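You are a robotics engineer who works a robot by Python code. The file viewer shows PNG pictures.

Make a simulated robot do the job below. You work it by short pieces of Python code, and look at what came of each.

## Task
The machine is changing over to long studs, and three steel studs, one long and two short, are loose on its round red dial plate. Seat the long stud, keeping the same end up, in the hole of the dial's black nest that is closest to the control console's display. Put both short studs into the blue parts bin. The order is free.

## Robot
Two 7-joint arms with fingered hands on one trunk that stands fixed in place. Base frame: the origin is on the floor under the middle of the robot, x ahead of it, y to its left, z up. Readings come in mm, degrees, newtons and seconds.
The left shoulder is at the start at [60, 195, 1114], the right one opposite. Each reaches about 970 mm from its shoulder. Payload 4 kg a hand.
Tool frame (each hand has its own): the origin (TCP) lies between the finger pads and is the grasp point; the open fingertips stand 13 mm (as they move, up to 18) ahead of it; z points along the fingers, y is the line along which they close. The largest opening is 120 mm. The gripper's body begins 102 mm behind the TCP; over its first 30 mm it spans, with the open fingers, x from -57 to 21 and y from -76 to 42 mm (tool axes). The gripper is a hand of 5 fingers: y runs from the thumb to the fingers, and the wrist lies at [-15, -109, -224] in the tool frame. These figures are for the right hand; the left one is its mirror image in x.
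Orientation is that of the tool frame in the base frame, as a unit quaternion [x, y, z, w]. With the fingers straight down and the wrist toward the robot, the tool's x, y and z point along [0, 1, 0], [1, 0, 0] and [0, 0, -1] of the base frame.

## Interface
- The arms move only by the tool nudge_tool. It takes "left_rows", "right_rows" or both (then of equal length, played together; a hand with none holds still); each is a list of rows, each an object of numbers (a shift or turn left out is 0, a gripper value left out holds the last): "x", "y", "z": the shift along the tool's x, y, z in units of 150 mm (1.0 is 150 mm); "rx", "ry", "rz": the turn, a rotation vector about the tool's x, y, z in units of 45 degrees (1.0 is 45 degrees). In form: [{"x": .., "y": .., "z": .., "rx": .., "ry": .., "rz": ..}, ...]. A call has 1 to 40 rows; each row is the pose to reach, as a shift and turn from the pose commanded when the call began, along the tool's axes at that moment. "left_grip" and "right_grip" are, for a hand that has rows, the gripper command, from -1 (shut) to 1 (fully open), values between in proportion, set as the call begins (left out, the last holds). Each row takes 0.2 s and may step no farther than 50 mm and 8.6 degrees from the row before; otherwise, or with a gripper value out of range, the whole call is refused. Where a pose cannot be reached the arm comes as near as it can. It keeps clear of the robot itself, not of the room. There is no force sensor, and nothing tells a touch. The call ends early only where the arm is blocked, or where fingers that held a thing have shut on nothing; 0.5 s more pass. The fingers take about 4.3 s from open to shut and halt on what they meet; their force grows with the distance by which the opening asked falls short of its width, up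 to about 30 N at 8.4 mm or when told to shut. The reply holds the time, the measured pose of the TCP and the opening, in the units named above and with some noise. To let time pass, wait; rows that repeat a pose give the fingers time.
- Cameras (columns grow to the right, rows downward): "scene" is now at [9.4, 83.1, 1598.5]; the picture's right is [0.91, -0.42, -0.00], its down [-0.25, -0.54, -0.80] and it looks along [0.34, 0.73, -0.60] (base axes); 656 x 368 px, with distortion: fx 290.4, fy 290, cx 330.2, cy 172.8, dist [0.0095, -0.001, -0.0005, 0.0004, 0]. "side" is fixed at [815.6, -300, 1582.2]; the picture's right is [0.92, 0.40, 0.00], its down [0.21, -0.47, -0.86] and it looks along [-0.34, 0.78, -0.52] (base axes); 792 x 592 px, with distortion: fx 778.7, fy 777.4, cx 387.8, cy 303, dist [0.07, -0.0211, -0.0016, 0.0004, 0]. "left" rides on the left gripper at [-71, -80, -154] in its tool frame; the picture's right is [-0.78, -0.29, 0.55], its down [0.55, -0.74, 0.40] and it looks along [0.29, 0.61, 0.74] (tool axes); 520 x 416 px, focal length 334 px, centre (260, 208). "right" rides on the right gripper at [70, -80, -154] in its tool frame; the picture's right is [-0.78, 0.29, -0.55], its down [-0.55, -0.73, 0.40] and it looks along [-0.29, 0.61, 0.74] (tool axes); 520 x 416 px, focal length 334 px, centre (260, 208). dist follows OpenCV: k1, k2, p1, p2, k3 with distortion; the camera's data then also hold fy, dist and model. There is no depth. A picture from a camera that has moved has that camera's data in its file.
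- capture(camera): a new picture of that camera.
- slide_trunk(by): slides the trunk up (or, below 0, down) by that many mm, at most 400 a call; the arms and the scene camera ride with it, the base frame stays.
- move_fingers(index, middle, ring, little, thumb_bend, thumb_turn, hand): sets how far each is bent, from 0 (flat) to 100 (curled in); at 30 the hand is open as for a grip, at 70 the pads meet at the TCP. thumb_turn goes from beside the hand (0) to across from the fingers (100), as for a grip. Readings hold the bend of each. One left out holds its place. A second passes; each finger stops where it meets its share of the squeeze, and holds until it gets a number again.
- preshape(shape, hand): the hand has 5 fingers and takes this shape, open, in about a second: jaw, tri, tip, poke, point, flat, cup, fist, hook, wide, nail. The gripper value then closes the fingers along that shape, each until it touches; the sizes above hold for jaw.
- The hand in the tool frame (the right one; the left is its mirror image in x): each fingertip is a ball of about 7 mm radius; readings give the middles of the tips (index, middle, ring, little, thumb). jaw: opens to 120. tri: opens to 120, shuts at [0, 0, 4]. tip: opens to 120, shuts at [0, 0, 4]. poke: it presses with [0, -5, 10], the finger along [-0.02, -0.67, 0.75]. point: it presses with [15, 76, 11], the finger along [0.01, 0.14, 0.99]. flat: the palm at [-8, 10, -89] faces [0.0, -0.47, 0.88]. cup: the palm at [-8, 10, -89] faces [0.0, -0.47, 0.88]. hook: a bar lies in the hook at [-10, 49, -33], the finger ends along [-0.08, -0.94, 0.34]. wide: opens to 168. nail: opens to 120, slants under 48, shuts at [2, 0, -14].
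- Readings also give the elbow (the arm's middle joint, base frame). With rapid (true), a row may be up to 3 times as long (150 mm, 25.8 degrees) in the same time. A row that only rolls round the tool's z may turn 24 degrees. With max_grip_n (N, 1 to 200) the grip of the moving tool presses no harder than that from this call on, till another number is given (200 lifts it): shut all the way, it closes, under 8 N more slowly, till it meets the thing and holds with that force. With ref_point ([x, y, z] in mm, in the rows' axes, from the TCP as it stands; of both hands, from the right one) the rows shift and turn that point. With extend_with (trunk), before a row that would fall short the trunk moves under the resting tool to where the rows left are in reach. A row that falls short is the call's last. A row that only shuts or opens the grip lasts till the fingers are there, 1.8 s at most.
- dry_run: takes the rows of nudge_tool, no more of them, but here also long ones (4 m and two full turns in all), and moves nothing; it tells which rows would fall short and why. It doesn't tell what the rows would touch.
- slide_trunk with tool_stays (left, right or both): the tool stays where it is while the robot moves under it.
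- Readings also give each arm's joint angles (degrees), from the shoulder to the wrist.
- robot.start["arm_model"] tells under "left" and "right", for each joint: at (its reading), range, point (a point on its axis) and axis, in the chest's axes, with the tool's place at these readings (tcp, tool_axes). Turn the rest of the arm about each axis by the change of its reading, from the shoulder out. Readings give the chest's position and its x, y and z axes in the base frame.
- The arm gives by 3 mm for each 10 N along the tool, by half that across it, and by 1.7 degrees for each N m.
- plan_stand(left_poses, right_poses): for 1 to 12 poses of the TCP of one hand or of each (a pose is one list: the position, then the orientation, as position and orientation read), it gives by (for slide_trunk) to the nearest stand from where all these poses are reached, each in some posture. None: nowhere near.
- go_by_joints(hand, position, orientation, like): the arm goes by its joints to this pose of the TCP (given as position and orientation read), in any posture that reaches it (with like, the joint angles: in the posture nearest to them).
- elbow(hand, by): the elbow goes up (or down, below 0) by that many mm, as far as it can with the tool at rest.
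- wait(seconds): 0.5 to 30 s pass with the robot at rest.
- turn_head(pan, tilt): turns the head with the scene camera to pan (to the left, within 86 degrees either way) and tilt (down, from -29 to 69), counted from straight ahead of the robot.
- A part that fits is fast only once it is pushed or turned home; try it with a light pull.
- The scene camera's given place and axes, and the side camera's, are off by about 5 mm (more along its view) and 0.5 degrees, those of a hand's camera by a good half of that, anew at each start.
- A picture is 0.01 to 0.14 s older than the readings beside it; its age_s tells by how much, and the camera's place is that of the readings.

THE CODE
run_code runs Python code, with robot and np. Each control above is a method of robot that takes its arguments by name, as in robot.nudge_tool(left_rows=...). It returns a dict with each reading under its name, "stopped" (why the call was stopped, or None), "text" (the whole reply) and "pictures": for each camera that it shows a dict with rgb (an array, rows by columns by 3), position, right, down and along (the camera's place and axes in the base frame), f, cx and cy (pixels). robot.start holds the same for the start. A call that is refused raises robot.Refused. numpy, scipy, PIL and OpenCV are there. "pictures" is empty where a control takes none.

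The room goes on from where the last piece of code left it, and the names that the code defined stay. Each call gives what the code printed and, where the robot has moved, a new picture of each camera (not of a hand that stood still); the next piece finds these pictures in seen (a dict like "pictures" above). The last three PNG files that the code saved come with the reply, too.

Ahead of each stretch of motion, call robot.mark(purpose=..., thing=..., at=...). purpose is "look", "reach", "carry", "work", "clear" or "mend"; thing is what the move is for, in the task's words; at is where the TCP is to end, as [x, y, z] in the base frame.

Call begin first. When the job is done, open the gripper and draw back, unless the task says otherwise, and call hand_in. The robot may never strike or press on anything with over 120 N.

Request:
begin()

```text
The code runs in /workdir/runs/start0.
time: 0.0
left_position: [345.4, 502.1, 1207.2]
left_orientation: [0.707, 0.707, 0.0, 0.0]
left_grip_width: 119.7
left_shape: jaw
left_bend: [30.0, 30.0, 30.0, 30.0, 30.0, 97.0]
left_fingertips: [[-5.9, 67.3, 5.0], [11.3, 66.5, 5.2], [28.3, 68.0, -0.1], [42.8, 68.6, -17.9], [0.4, -66.4, 2.4]]
left_joint angles: [20.2, -23.2, -8.2, 107.2, -0.3, 54.4, -35.7]
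left_elbow: [-38.4, 282.7, 1445.3]
right_position: [483.0, 70.5, 1165.4]
right_orientation: [0.708, 0.707, -0.001, 0.0]
right_grip_width: 119.8
right_shape: jaw
right_bend: [30.0, 30.0, 30.0, 30.0, 30.0, 97.0]
right_fingertips: [[5.7, 67.2, 4.7], [-11.3, 67.1, 4.4], [-27.6, 68.3, 0.1], [-43.3, 69.7, -17.2], [0.3, -67.3, 1.4]]
right_joint angles: [-46.2, 16.1, -6.7, 98.5, 135.6, -54.5, -123.6]
right_elbow: [154.5, -221.7, 1454.1]
trunk travel left (down, up): [-536.0, 54.0]
chest position: [1.3, 0.3, 1112.5]
chest axes: [[1.0, 0.0, -0.0008], [0.0, 1.0, -0.001], [0.0008, 0.001, 1.0]]
head pan, tilt: [64.9, 36.6]
at 0 s; pictures: scene, right, left, side
```

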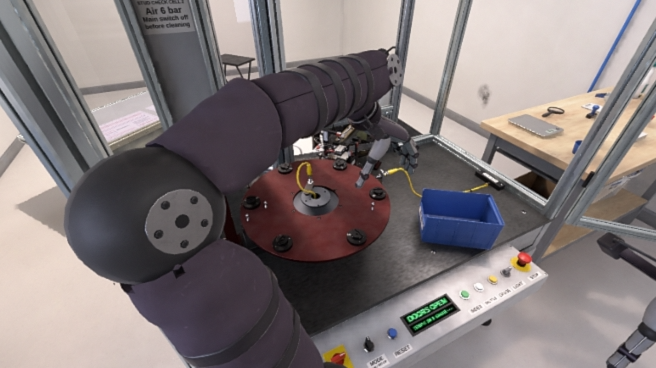

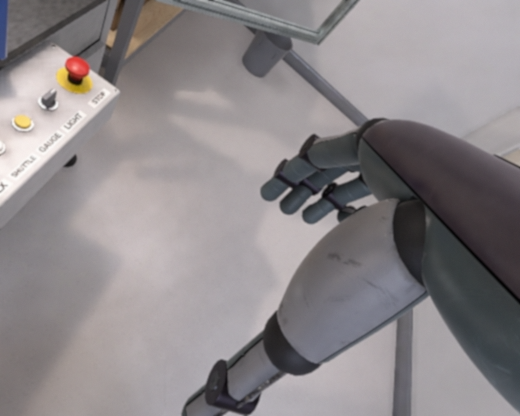

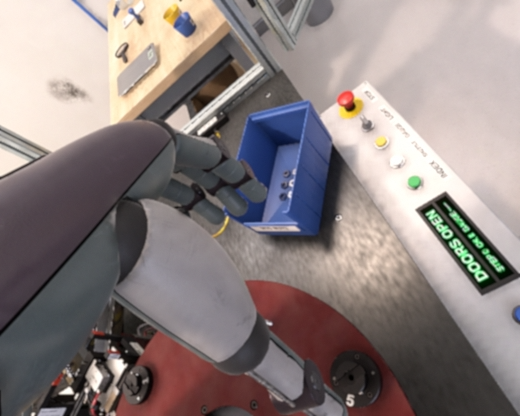

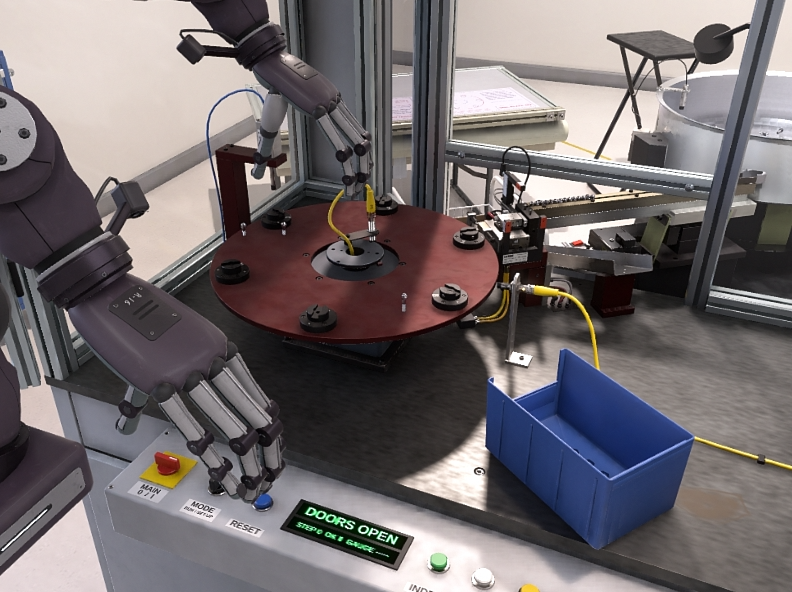

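```python
import cv2, os
from PIL import Image
print(os.getcwd())
S=robot.start
print(S.keys())
for k,p in S['pictures'].items():
    print(k,{a:(b if a!='rgb' else b.shape) for a,b in p.items()})
print(S['arm_model'])
def crop(p,box,s,name):
    im=Image.fromarray(np.asarray(p['rgb']).astype(np.uint8)).crop(box)
    im=im.resize((im.width*s,im.height*s),Image.BICUBIC); im.save(name)
crop(S['pictures']['side'],(190,160,530,380),4,'a.png')
crop(S['pictures']['scene'],(220,130,420,280),6,'b.png')
crop(S['pictures']['left'],(0,0,520,416),2,'c.png')
```

```text
/workdir/runs/start0
dict_keys(['stopped', 'text', 'time', 'left_position', 'left_orientation', 'left_grip_width', 'left_shape', 'left_bend', 'left_fingertips', 'left_joint angles', 'left_elbow', 'right_position', 'right_orientation', 'right_grip_width', 'right_shape', 'right_bend', 'right_fingertips', 'right_joint angles', 'right_elbow', 'trunk travel left (down, up)', 'chest position', 'chest axes', 'head pan, tilt', 'pictures', 'arm_model'])
scene {'position': array([   9.4,   83.1, 1598.5]), 'right': array([ 9.057e-01, -4.239e-01, -3.000e-04]), 'down': array([-0.2534, -0.541 , -0.8019]), 'along': array([ 0.3398,  0.7264, -0.5974]), 'f': 290.4, 'cx': 330.2, 'cy': 172.8, 'fy': 290.0, 'dist': array([ 0.0095, -0.001 , -0.0005,  0.0004,  0.    ]), 'model': 'radial', 'age_s': 0.027, 'rgb': (368, 656, 3)}
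right {'position': array([ 403.9,  142.1, 1319.2]), 'right': array([ 0.2919, -0.7838,  0.5481]), 'down': array([-0.7356, -0.5503, -0.3951]), 'along': array([ 0.6113, -0.2879, -0.7372]), 'f': 333.7, 'cx': 260.0, 'cy': 208.0, 'age_s': 0.041, 'rgb': (416, 520, 3)}
left {'position': array([ 266.2,  431.9, 1359.6]), 'right': array([-0.2906, -0.7857, -0.546 ]), 'down': array([-0.7351,  0.5486, -0.3983]), 'along': array([ 0.6126,  0.2856, -0.737 ]), 'f': 333.7, 'cx': 260.0, 'cy': 208.0, 'age_s': 0.043, 'rgb': (416, 520, 3)}
side {'position': array([ 815.6, -300. , 1582.2]), 'right': array([0.917 , 0.3988, 0.    ]), 'down': array([ 0.2062, -0.4742, -0.856 ]), 'along': array([-0.3413,  0.7849, -0.5171]), 'f': 778.7, 'cx': 387.8, 'cy': 303.0, 'fy': 777.4, 'dist': array([ 0.07  , -0.0211, -0.0016,  0.0004,  0.    ]), 'model': 'radial', 'age_s': 0.035, 'rgb': (592, 792, 3)}
{'left': {'at': [20.24, -23.15, -8.23, 107.25, -0.26, 54.38, -35.72], 'range': [[-129.0, 129.0], [-84.0, 118.0], [-147.0, 147.0], [2.0, 147.0], [-164.0, 164.0], [-115.0, 115.0], [-172.0, 172.0]], 'point': [[59.3, 136.7, -155.6], [59.2, 193.5, 0.5], [20.1, 213.2, 96.7], [-40.8, 280.2, 329.2], [54.3, 346.8, 356.8], [235.1, 513.7, 318.0], [277.3, 513.7, 262.1]], 'axis': [[-0.0007, 0.3419, 0.9397], [-0.3456, 0.8817, -0.3211], [0.3696, -0.1866, -0.9103], [-0.4655, 0.8106, -0.3552], [-0.8776, -0.4747, 0.0667], [-0.466, 0.8122, -0.3509], [-0.6024, -0.0008, 0.7982]], 'slides': [False, False, False, False, False, False, False], 'tcp': [343.9, 498.9, 94.4], 'tool_axes': [[-0.0001, 1.0, 0.001], [1.0, 0.0001, 0.0008], [0.0008, 0.001, -1.0]]}, 'right': {'at': [-46.17, 16.05, -6.71, 98.53, 135.55, -54.48, -123.57], 'range': [[-129.0, 129.0], [-84.0, 118.0], [-147.0, 147.0], [2.0, 147.0], [-164.0, 164.0], [-115.0, 115.0], [-172.0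, 172.0]], 'point': [[59.3, -138.6, -155.9], [59.2, -195.8, 0.1], [79.3, -210.9, 102.8], [154.4, -221.1, 340.4], [245.9, -145.9, 354.6], [373.2, 53.3, 276.0], [415.3, 53.4, 220.1]], 'axis': [[0.0007, 0.3439, -0.939], [-0.7216, 0.6502, 0.2376], [0.1908, -0.1431, 0.9712], [-0.6389, 0.733, 0.2335], [0.7087, 0.6789, -0.1919], [0.6656, -0.5533, 0.5008], [0.602, 0.0016, -0.7985]], 'slides': [False, False, False, False, False, False, False], 'tcp': [481.9, 68.7, 52.4], 'tool_axes': [[-0.0006, 1.0, 0.0015], [1.0, 0.0006, 0.0003], [0.0003, 0.0015, -1.0]]}}
at 0 s; pictures: a.png, b.png, c.png
```

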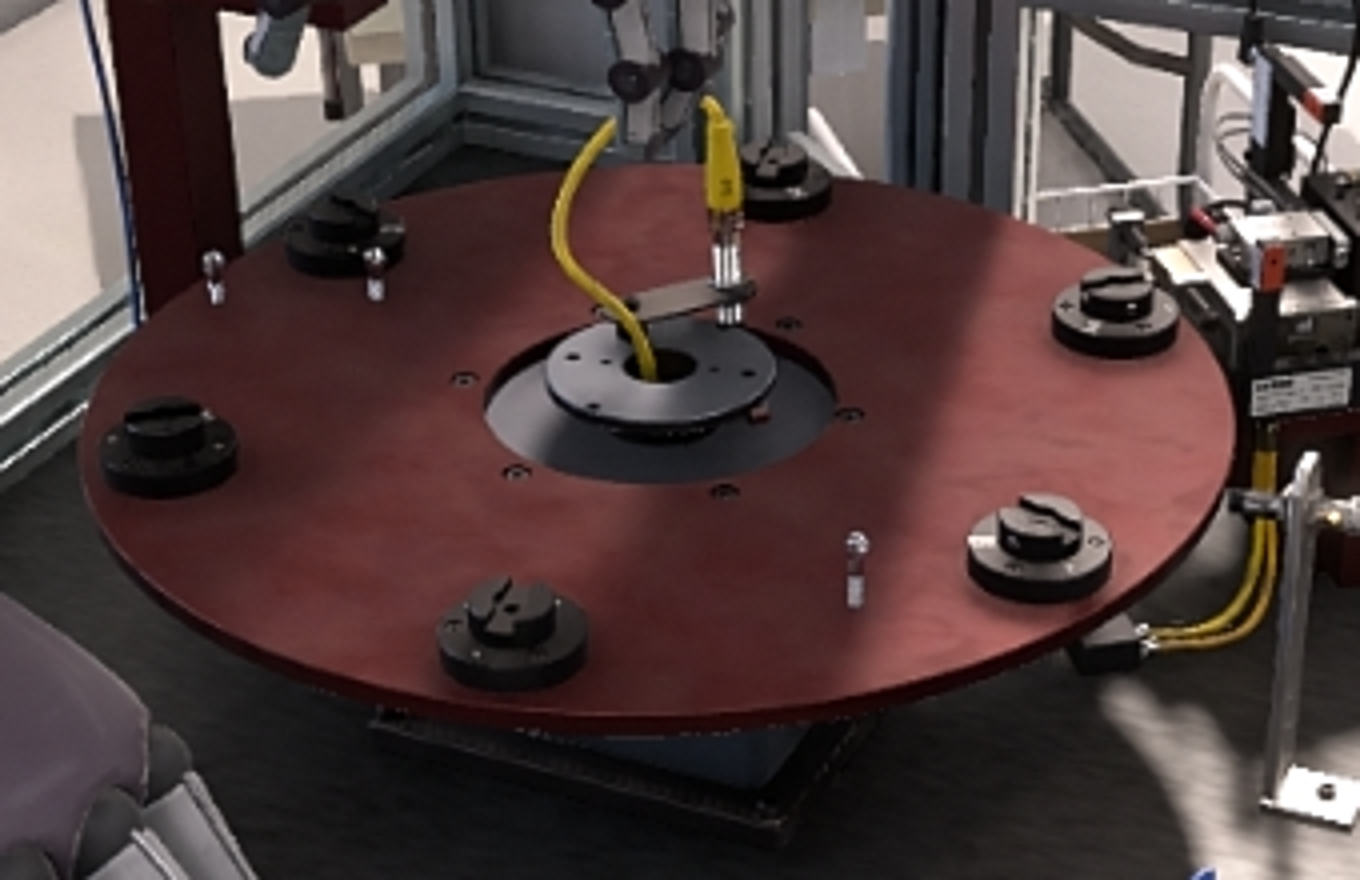

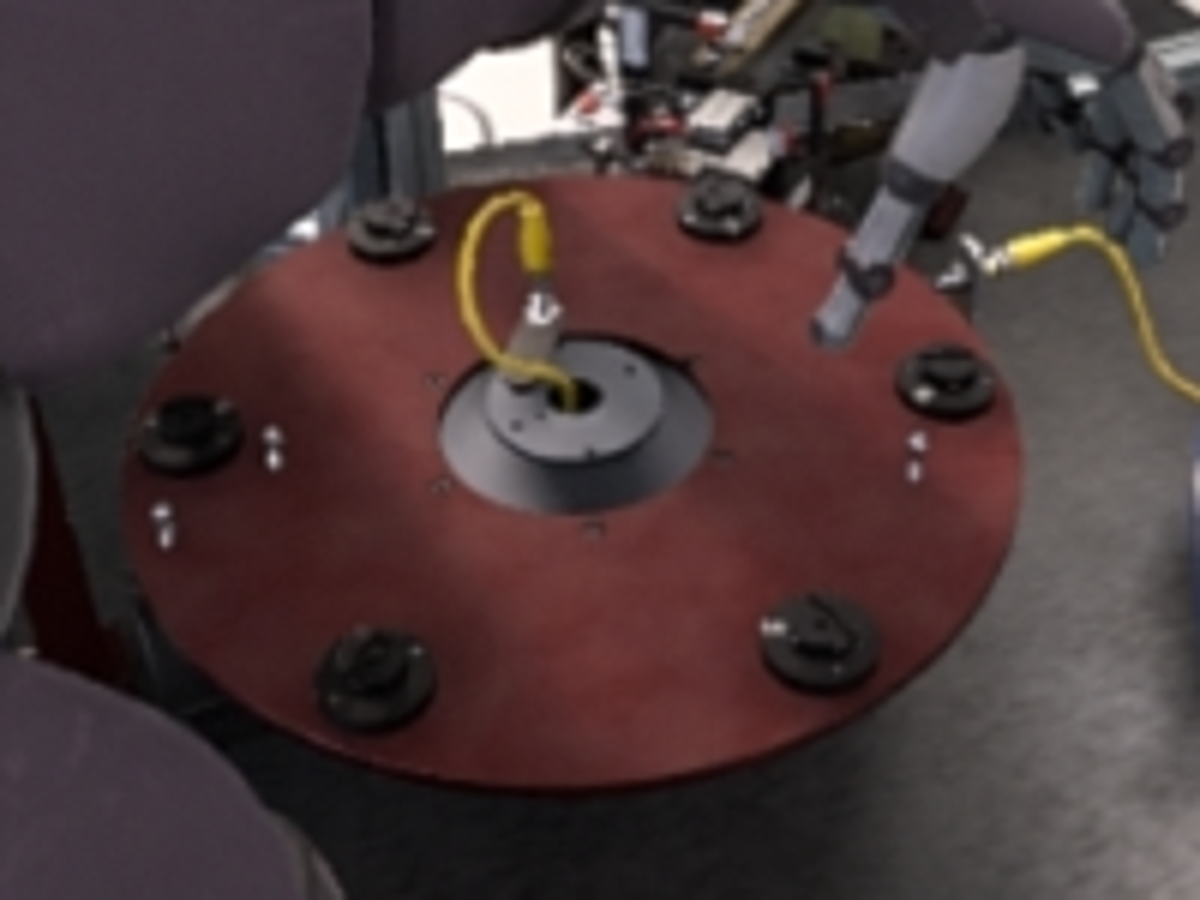

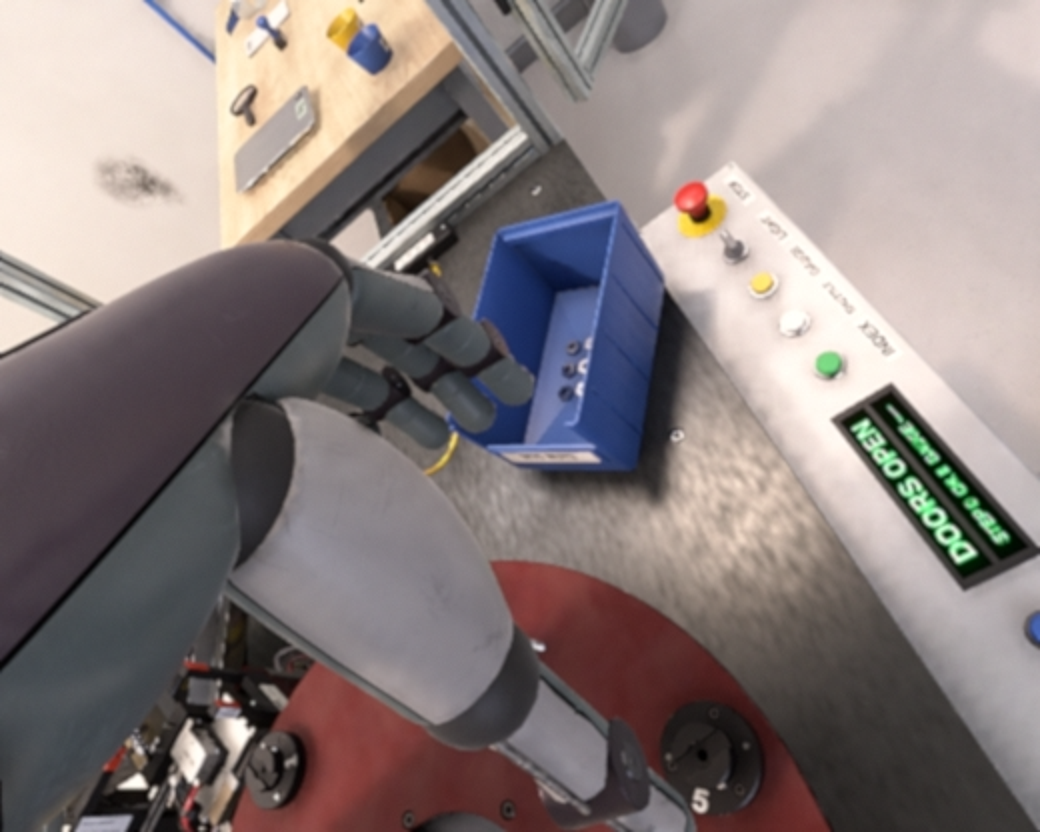

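```python
from scipy.spatial.transform import Rotation as Rot
from scipy.optimize import least_squares
np.set_printoptions(precision=2,suppress=True)
def Kd(p):
    K=np.array([[p['f'],0,p['cx']],[0,p.get('fy',p['f']),p['cy']],[0,0,1.]]); d=np.array(p.get('dist',np.zeros(5)),float); return K,d
def Rc(p):
    M=np.array([p['right'],p['down'],p['along']],float); u,s,vt=np.linalg.svd(M); return u@vt
def ray(p,uv):
    K,d=Kd(p); n=cv2.undistortPoints(np.array([[uv]],float),K,d)[0,0]
    v=Rc(p).T@np.array([n[0],n[1],1]); return np.array(p['position'],float),v/np.linalg.norm(v)
def proj(p,X):
    X=np.atleast_2d(np.array(X,float)); K,d=Kd(p); c=(X-p['position'])@Rc(p).T
    return cv2.projectPoints(c,np.zeros(3),np.zeros(3),K,d)[0][:,0,:].squeeze()
def onz(p,uv,z):
    o,v=ray(p,uv); return o+v*(z-o[2])/v[2]
def tri(obs):
    A=np.zeros((3,3));b=np.zeros(3)
    for p,uv in obs:
        o,v=ray(p,uv); M=np.eye(3)-np.outer(v,v); A+=M;b+=M@o
    X=np.linalg.solve(A,b)
    return X,[float(np.linalg.norm(np.cross(X-ray(p,uv)[0],ray(p,uv)[1]))) for p,uv in obs]
def avg(cam,n=6):
    ps=[robot.capture(camera=cam)['pictures'][cam] for i in range(n)]
    q=dict(ps[-1]); q['rgb']=np.mean([np.asarray(p['rgb'],float) for p in ps],0)
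    for k in ['position','right','down','along']: q[k]=np.mean([p[k] for p in ps],0)
    return q
from PIL import ImageDraw
def cropim(p,box,s,gamma=1.0,marks=None,grid=0):
    a=np.asarray(p['rgb'],float)
    a=255*(np.clip(a,0,255)/255)**gamma
    im=Image.fromarray(a.round().astype(np.uint8)).crop(box)
    im=im.resize((im.width*s,im.height*s),Image.BICUBIC)
    d=ImageDraw.Draw(im)
    if grid:
        for u in range((box[0]//grid+1)*grid,box[2],grid):
            x=(u-box[0]+.5)*s; d.line([x,0,x,6],fill=(255,255,0)); d.text((x-8,8),str(u),fill=(255,255,0))
        for v in range((box[1]//grid+1)*grid,box[3],grid):
            y=(v-box[1]+.5)*s; d.line([0,y,6,y],fill=(255,255,0)); d.text((8,y-5),str(v),fill=(255,255,0))
    if marks is not None:
        for m in np.atleast_2d(marks):
            x=(m[0]-box[0]+.5)*s;y=(m[1]-box[1]+.5)*s
            d.ellipse([x-1.5,y-1.5,x+1.5,y+1.5],fill=(0,255,0))
    return im
def crop(p,box,s,name,**k): cropim(p,box,s,**k).save(name)
def montage(ims,name,cols=3):
    w=max(i.width for i in ims);h=max(i.height for i in ims);rows=(len(ims)+cols-1)//cols
    M=Image.new('RGB',(w*min(cols,len(ims)),h*rows))
    for k,i in enumerate(ims): M.paste(i,((k%cols)*w,(k//cols)*h))
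    M.save(name)
def around(p,uv,r,s,**k):
    u,v=int(round(uv[0])),int(round(uv[1])); return cropim(p,(u-r,v-r,u+r,v+r),s,**k)
side0=avg('side');scene0=avg('scene');left0=avg('left')
print(side0['position'],scene0['position'],left0['position'])
montage([around(side0,uv,20,11,grid=10,gamma=.7) for uv in [(243,229),(284,229),(404,302),(318,318),(450,297),(232,271)]],'a.png')
montage([around(scene0,uv,14,16,grid=5,gamma=.7) for uv in [(247,217),(265,204),(372,206),(356,237),(378,193),(282,243)]],'b.png')
crop(left0,(230,290,420,416),6,'c.png',grid=10,gamma=.7)
```

```text
[ 815.6 -300.  1582.2] [   9.4   83.1 1598.5] [ 266.2  431.9 1359.6]
at 0 s; pictures: a.png, b.png, c.png
```

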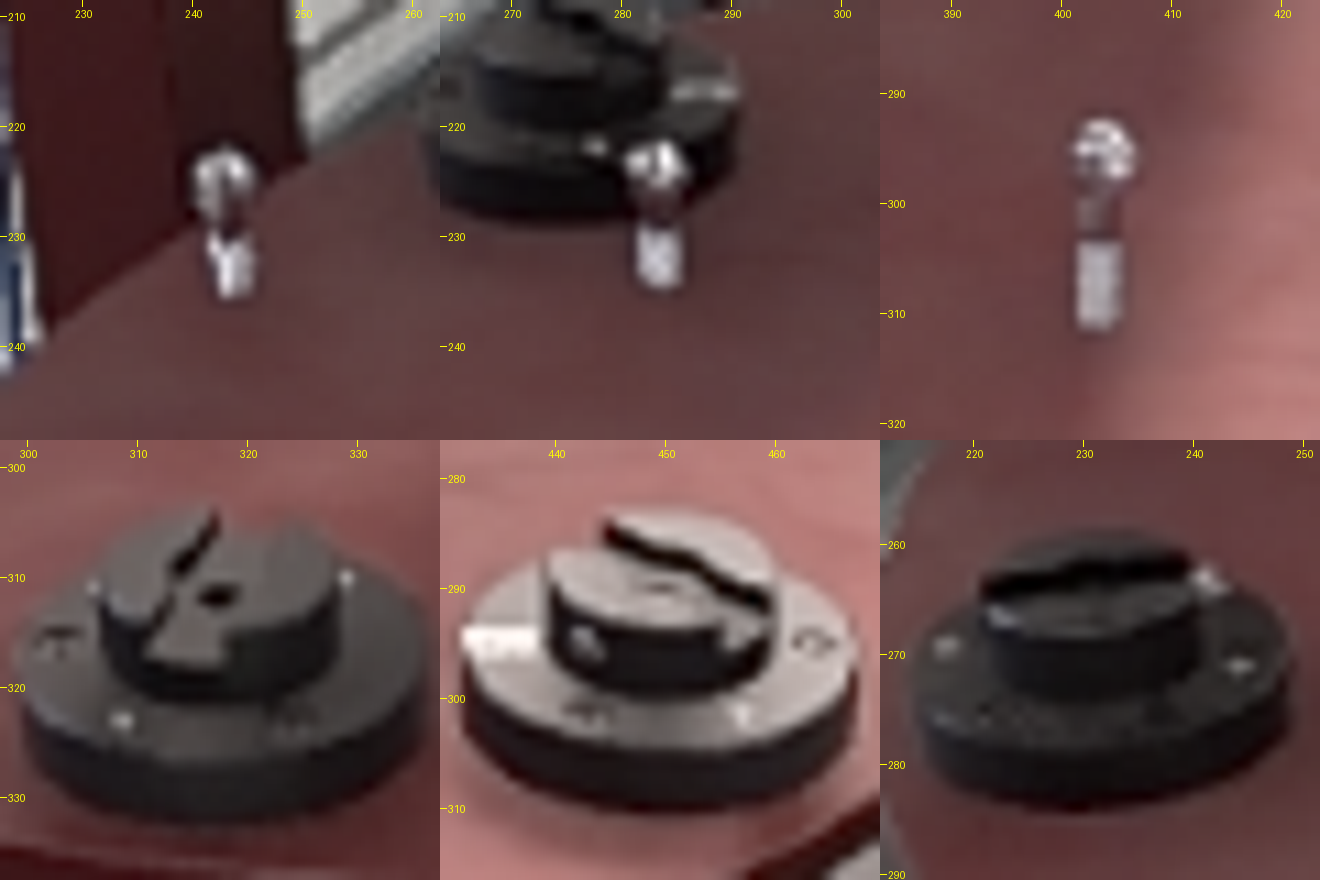

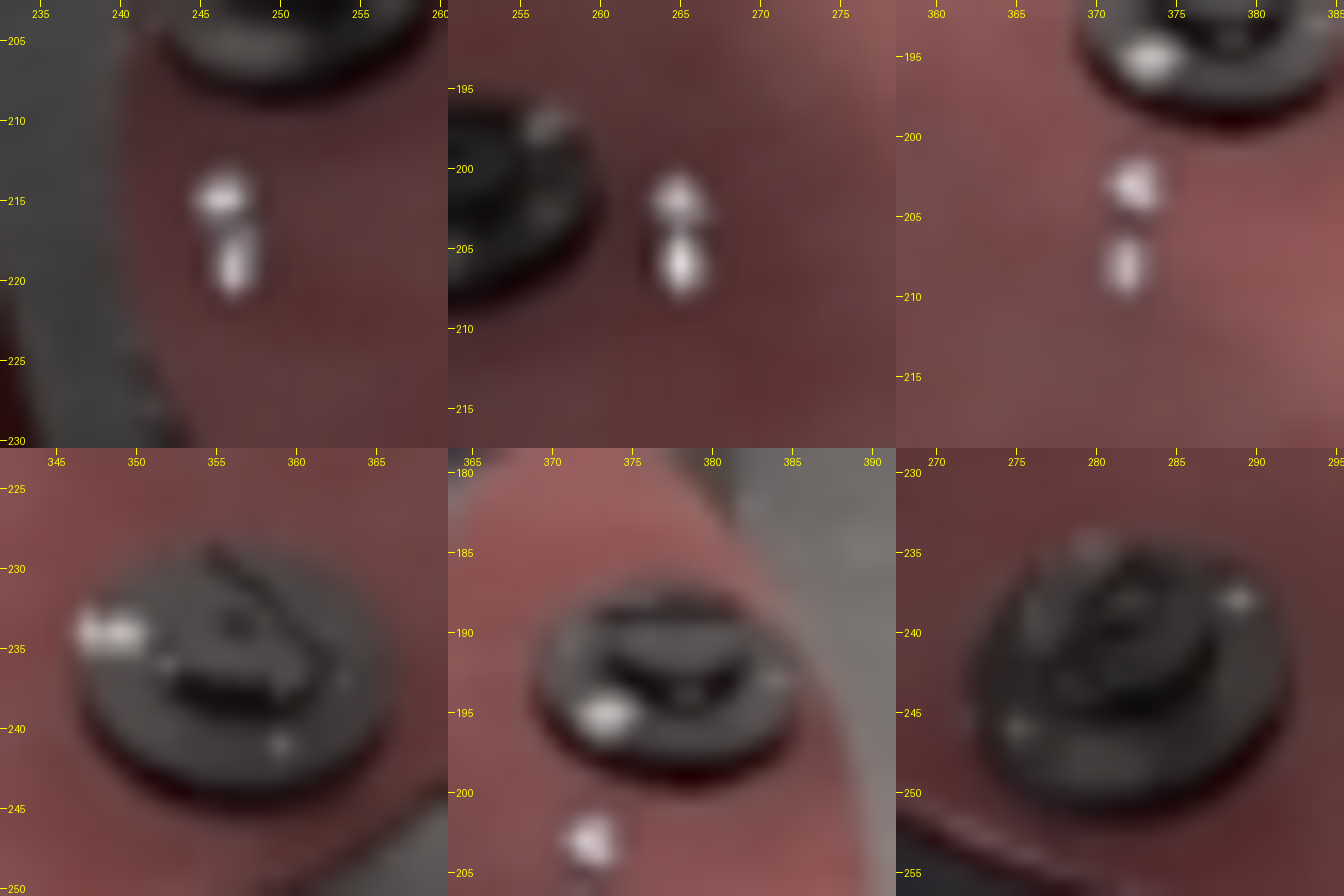

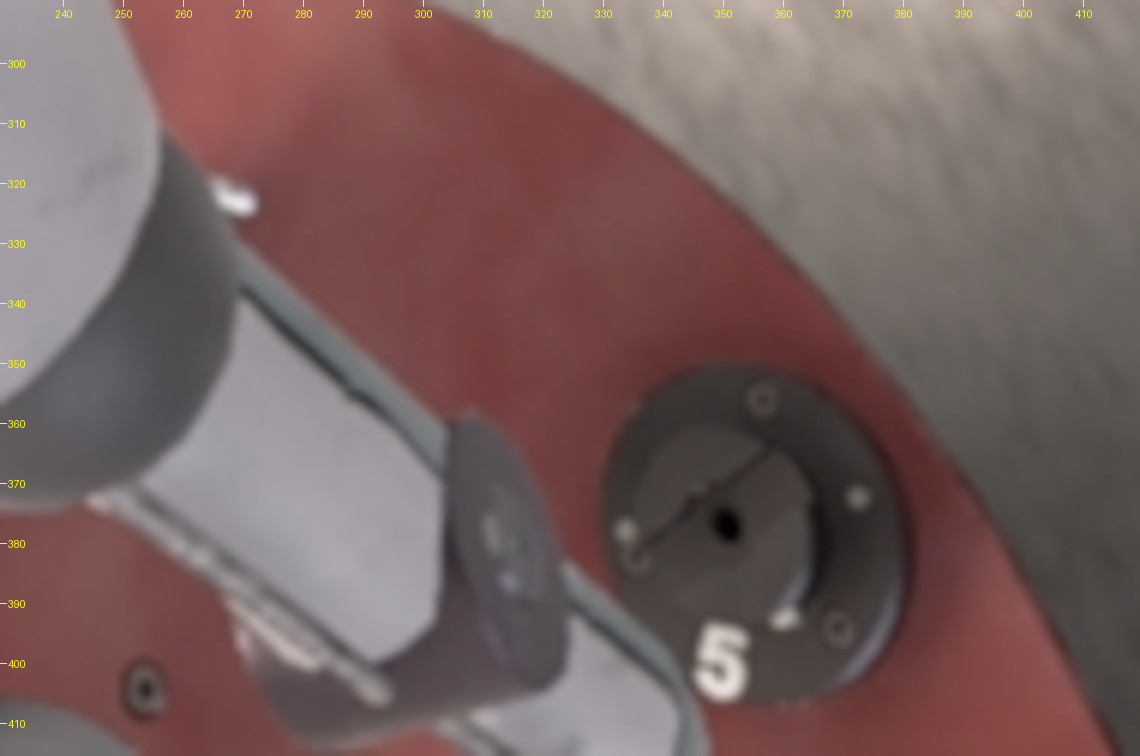

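```python
pts={
'hole':[(side0,(317.2,311.7)),(scene0,(356.3,233.6)),(left0,(350.5,376.8))],
'hole2':[(side0,(317.2,311.7)),(left0,(350.5,376.8))],
'Lbase':[(side0,(403.4,310.5)),(scene0,(371.8,209.3)),(left0,(270.5,323.3))],
'Lhead':[(side0,(403.8,295.5)),(scene0,(372.3,203.2))],
'S1head':[(side0,(242.8,225)),(scene0,(246.3,215))],
'S1base':[(side0,(243.7,234.7)),(scene0,(247.1,220.2))],
'S2head':[(side0,(283.1,224.3)),(scene0,(264.8,202.2))],
'S2base':[(side0,(283.5,233.7)),(scene0,(265.2,207.1))],
'disp':[(side0,(347,535)),(scene0,(430,314)),(left0,(467,243))],
'nest4':[(side0,(449.5,290)),(scene0,(377.5,190.5))],
'nest6':[(side0,(230.5,265)),(scene0,(281.5,240))],
}
for k,v in pts.items():
    X,e=tri(v); print(k,X,np.round(e,1))
crop(side0,(460,320,720,570),4,'a.png',grid=20)
crop(scene0,(400,170,520,270),9,'b.png',grid=10)
crop(side0,(170,60,470,300),4,'c.png',grid=20,gamma=.7)
```

```text
hole [321.52 562.46 964.61] [5.9 6.7 4.8]
hole2 [325.71 558.36 972.37] [2.4 2.4]
Lbase [426.34 645.51 945.05] [6.5 6.4 4.7]
Lhead [424.94 652.71 968.21] [5.6 5.6]
S1head [ 49.18 784.2  957.63] [7.1 7.1]
S1base [ 48.19 783.78 936.96] [8.2 8.2]
S2head [116.19 815.97 958.42] [6.6 6.6]
S2base [114.84 815.86 938.28] [7.5 7.5]
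disp [460.99 357.57 758.31] [8.6 3.9 4.9]
nest4 [480.08 707.07 961.03] [6.3 6.3]
nest6 [117.84 638.91 961.06] [7.1 7.1]
at 0 s; pictures: a.png, b.png, c.png
```

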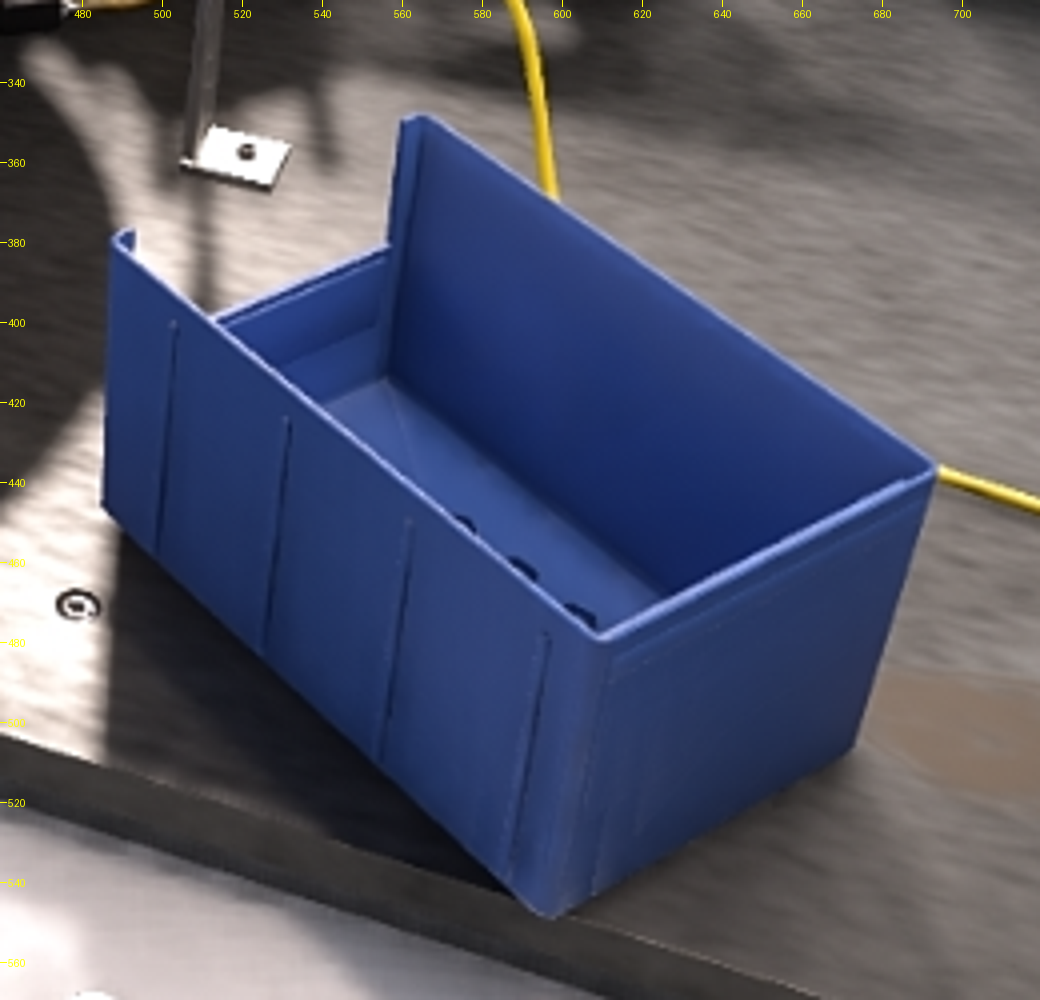

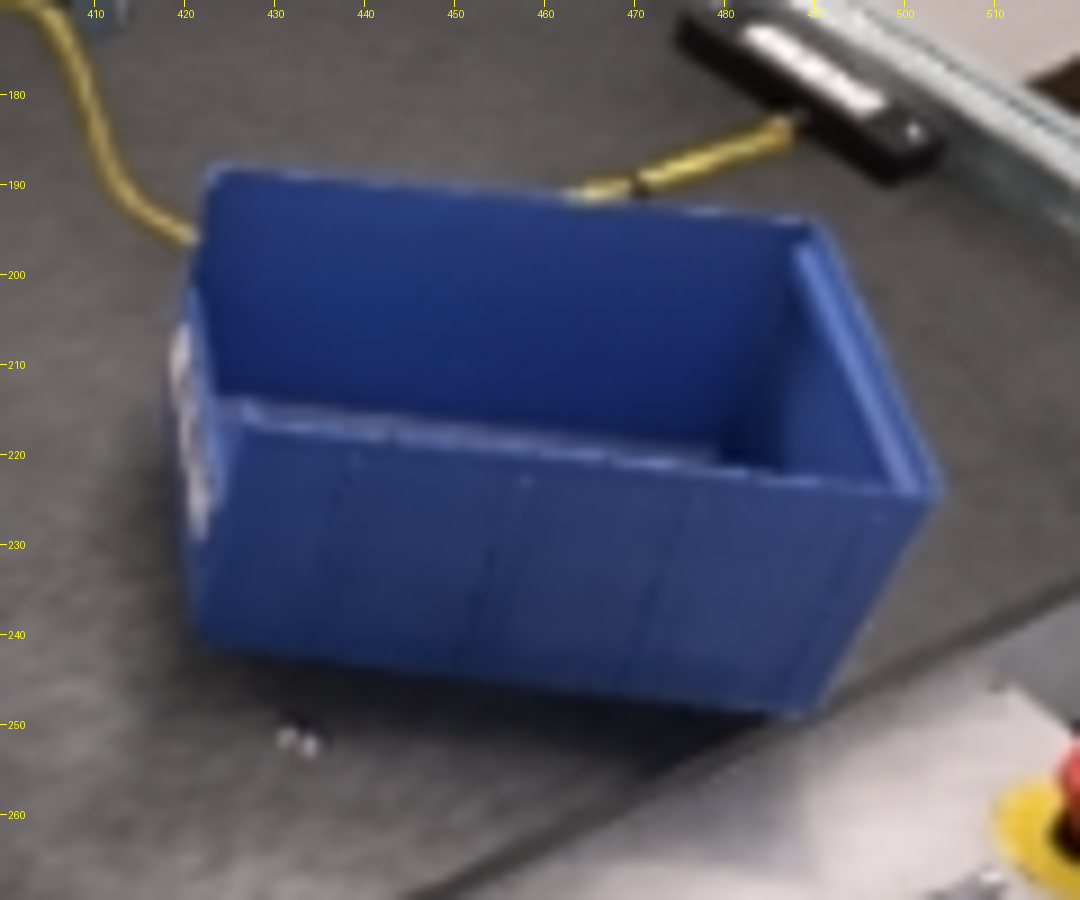

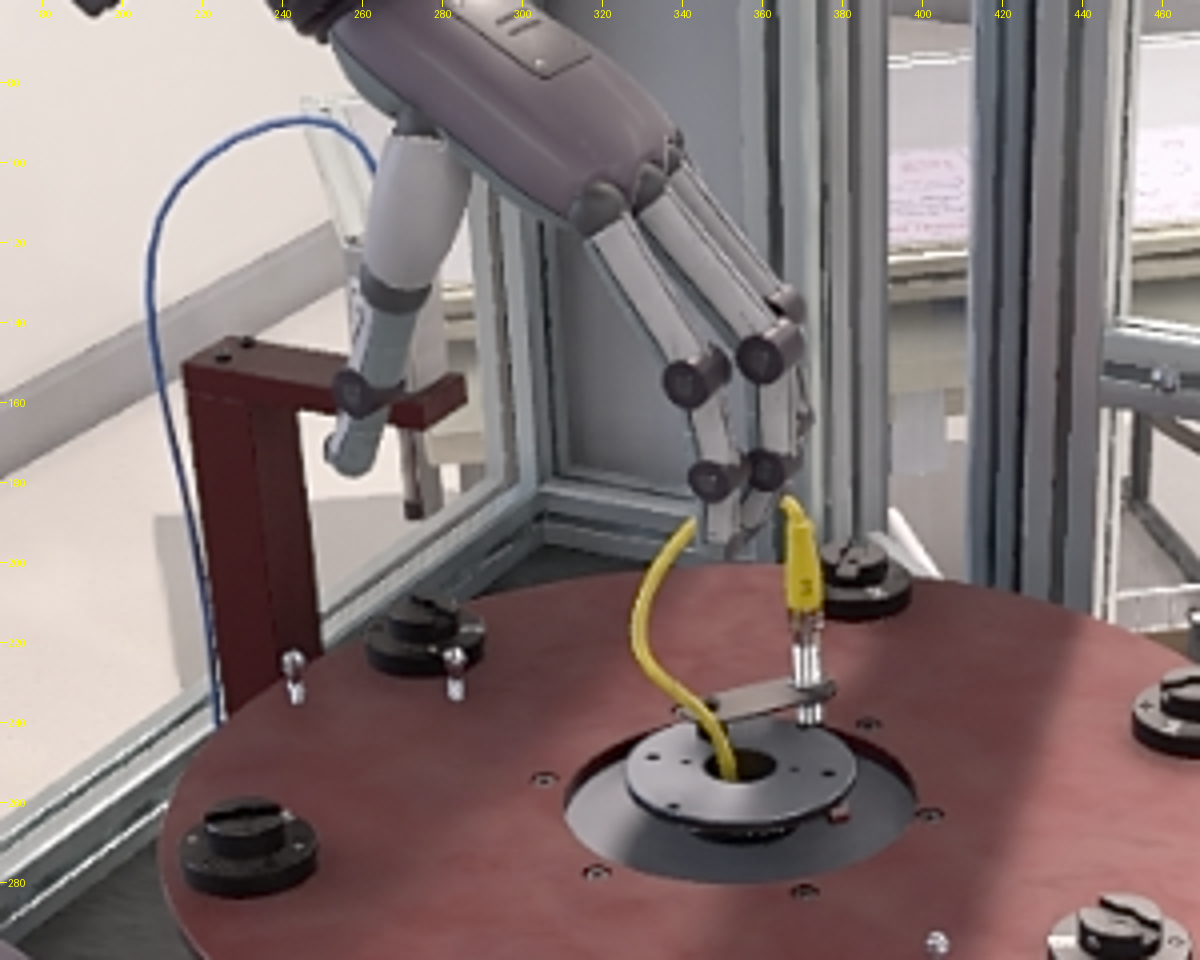

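```python
right0=avg('right')
crop(side0,(240,480,560,592),4,'a.png',grid=10)
crop(scene0,(380,240,550,350),8,'b.png',grid=10)
crop(left0,(320,70,520,330),5,'c.png',grid=10)
```

```text
at 0 s; pictures: a.png, b.png, c.png
```

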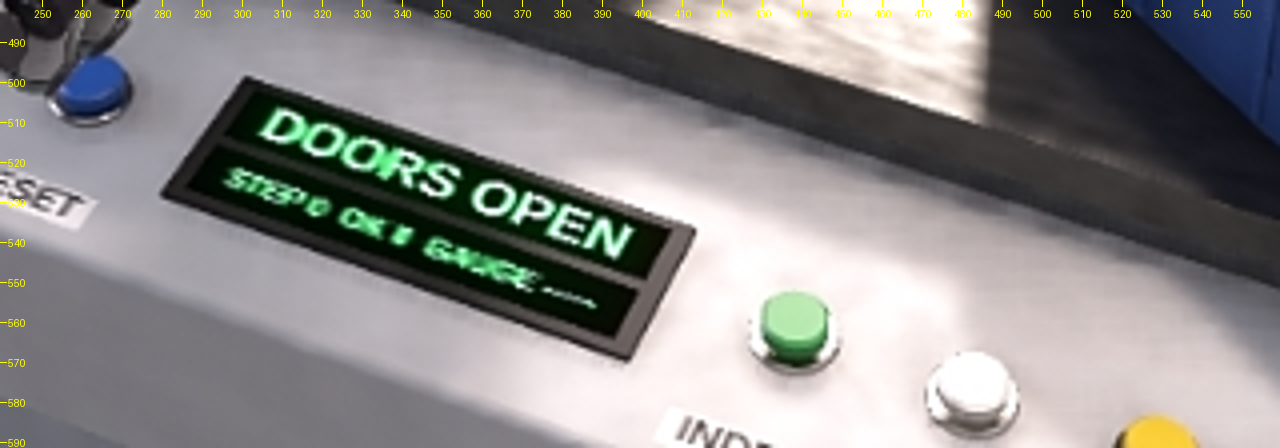

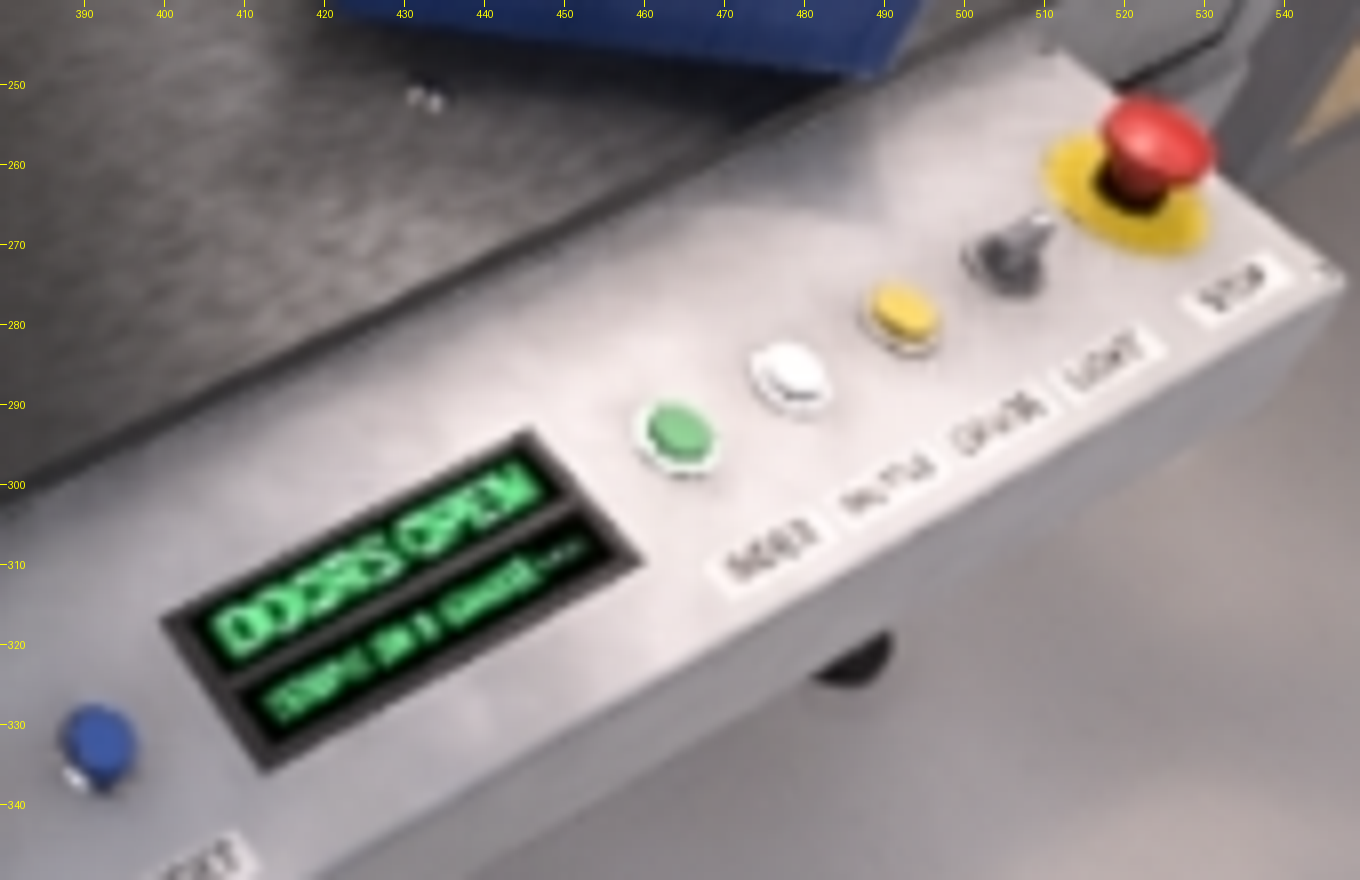

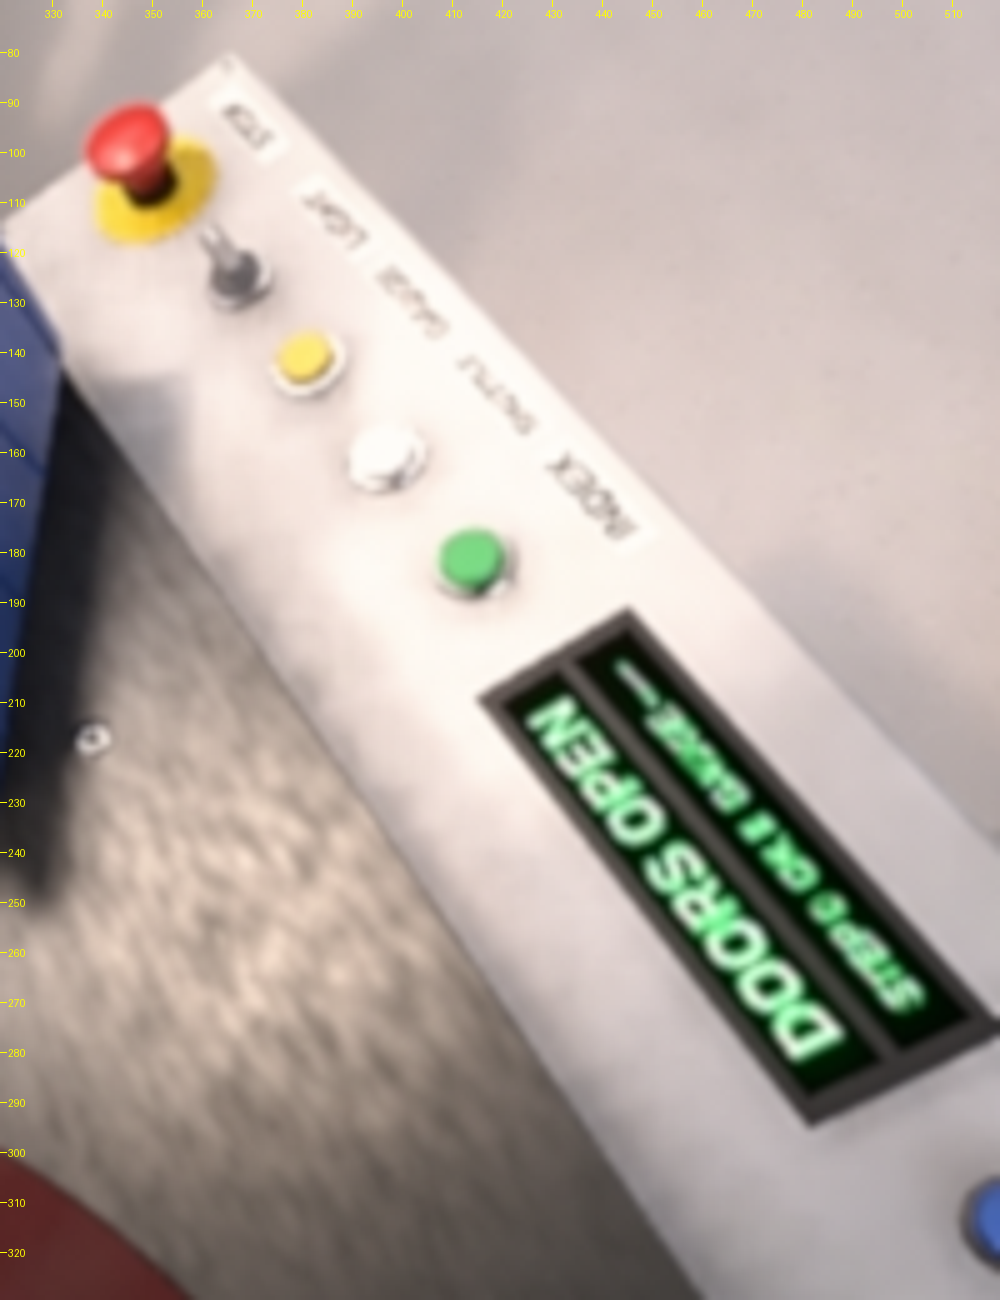

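```python
def reads(n=8):
    rs=[robot.capture(camera='left') for i in range(n)]
    return rs
r=robot.capture(camera='left'); print(r.keys()); print(r['text'])
def pose(r,h='left'): return np.array(r[h+'_position'],float),Rot.from_quat(r[h+'_orientation']).as_matrix()
def tips(r,h='left'):
    P,R=pose(r,h); return P+np.array(r[h+'_fingertips'])@R.T
tl=tips(S);tr=tips(S,'right')
ims=[around(side0,proj(side0,tl[4]),20,10,grid=10,marks=proj(side0,tl),gamma=.7),
around(side0,proj(side0,tl[0]),20,10,grid=10,marks=proj(side0,tl),gamma=.7),
around(side0,proj(side0,tr[4]),20,10,grid=10,marks=proj(side0,tr),gamma=.7),
around(scene0,proj(scene0,tl[4]),20,10,grid=10,marks=proj(scene0,tl),gamma=.7),
around(scene0,proj(scene0,tl[0]),20,10,grid=10,marks=proj(scene0,tl),gamma=.7),
around(left0,proj(left0,tl[1]),40,5,grid=10,marks=proj(left0,tl),gamma=.7)]
montage(ims,'a.png')
crop(right0,(0,30,130,170),7,'b.png',grid=10)
print(proj(side0,tl),proj(scene0,tl),proj(left0,tl))
```

```text
dict_keys(['stopped', 'text', 'taken', 'pictures'])
taken
[[345.53 193.01]
 [351.04 188.04]
 [357.89 179.45]
 [362.96 162.21]
 [254.36 172.71]] [[412.29 169.39]
 [407.41 165.67]
 [403.89 160.  ]
 [401.54 150.72]
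 [360.79 182.22]] [[249.35 193.54]
 [230.34 208.57]
 [206.43 217.41]
 [172.34 218.42]
 [319.49 421.67]]
at 0 s; pictures: a.png, b.png
```

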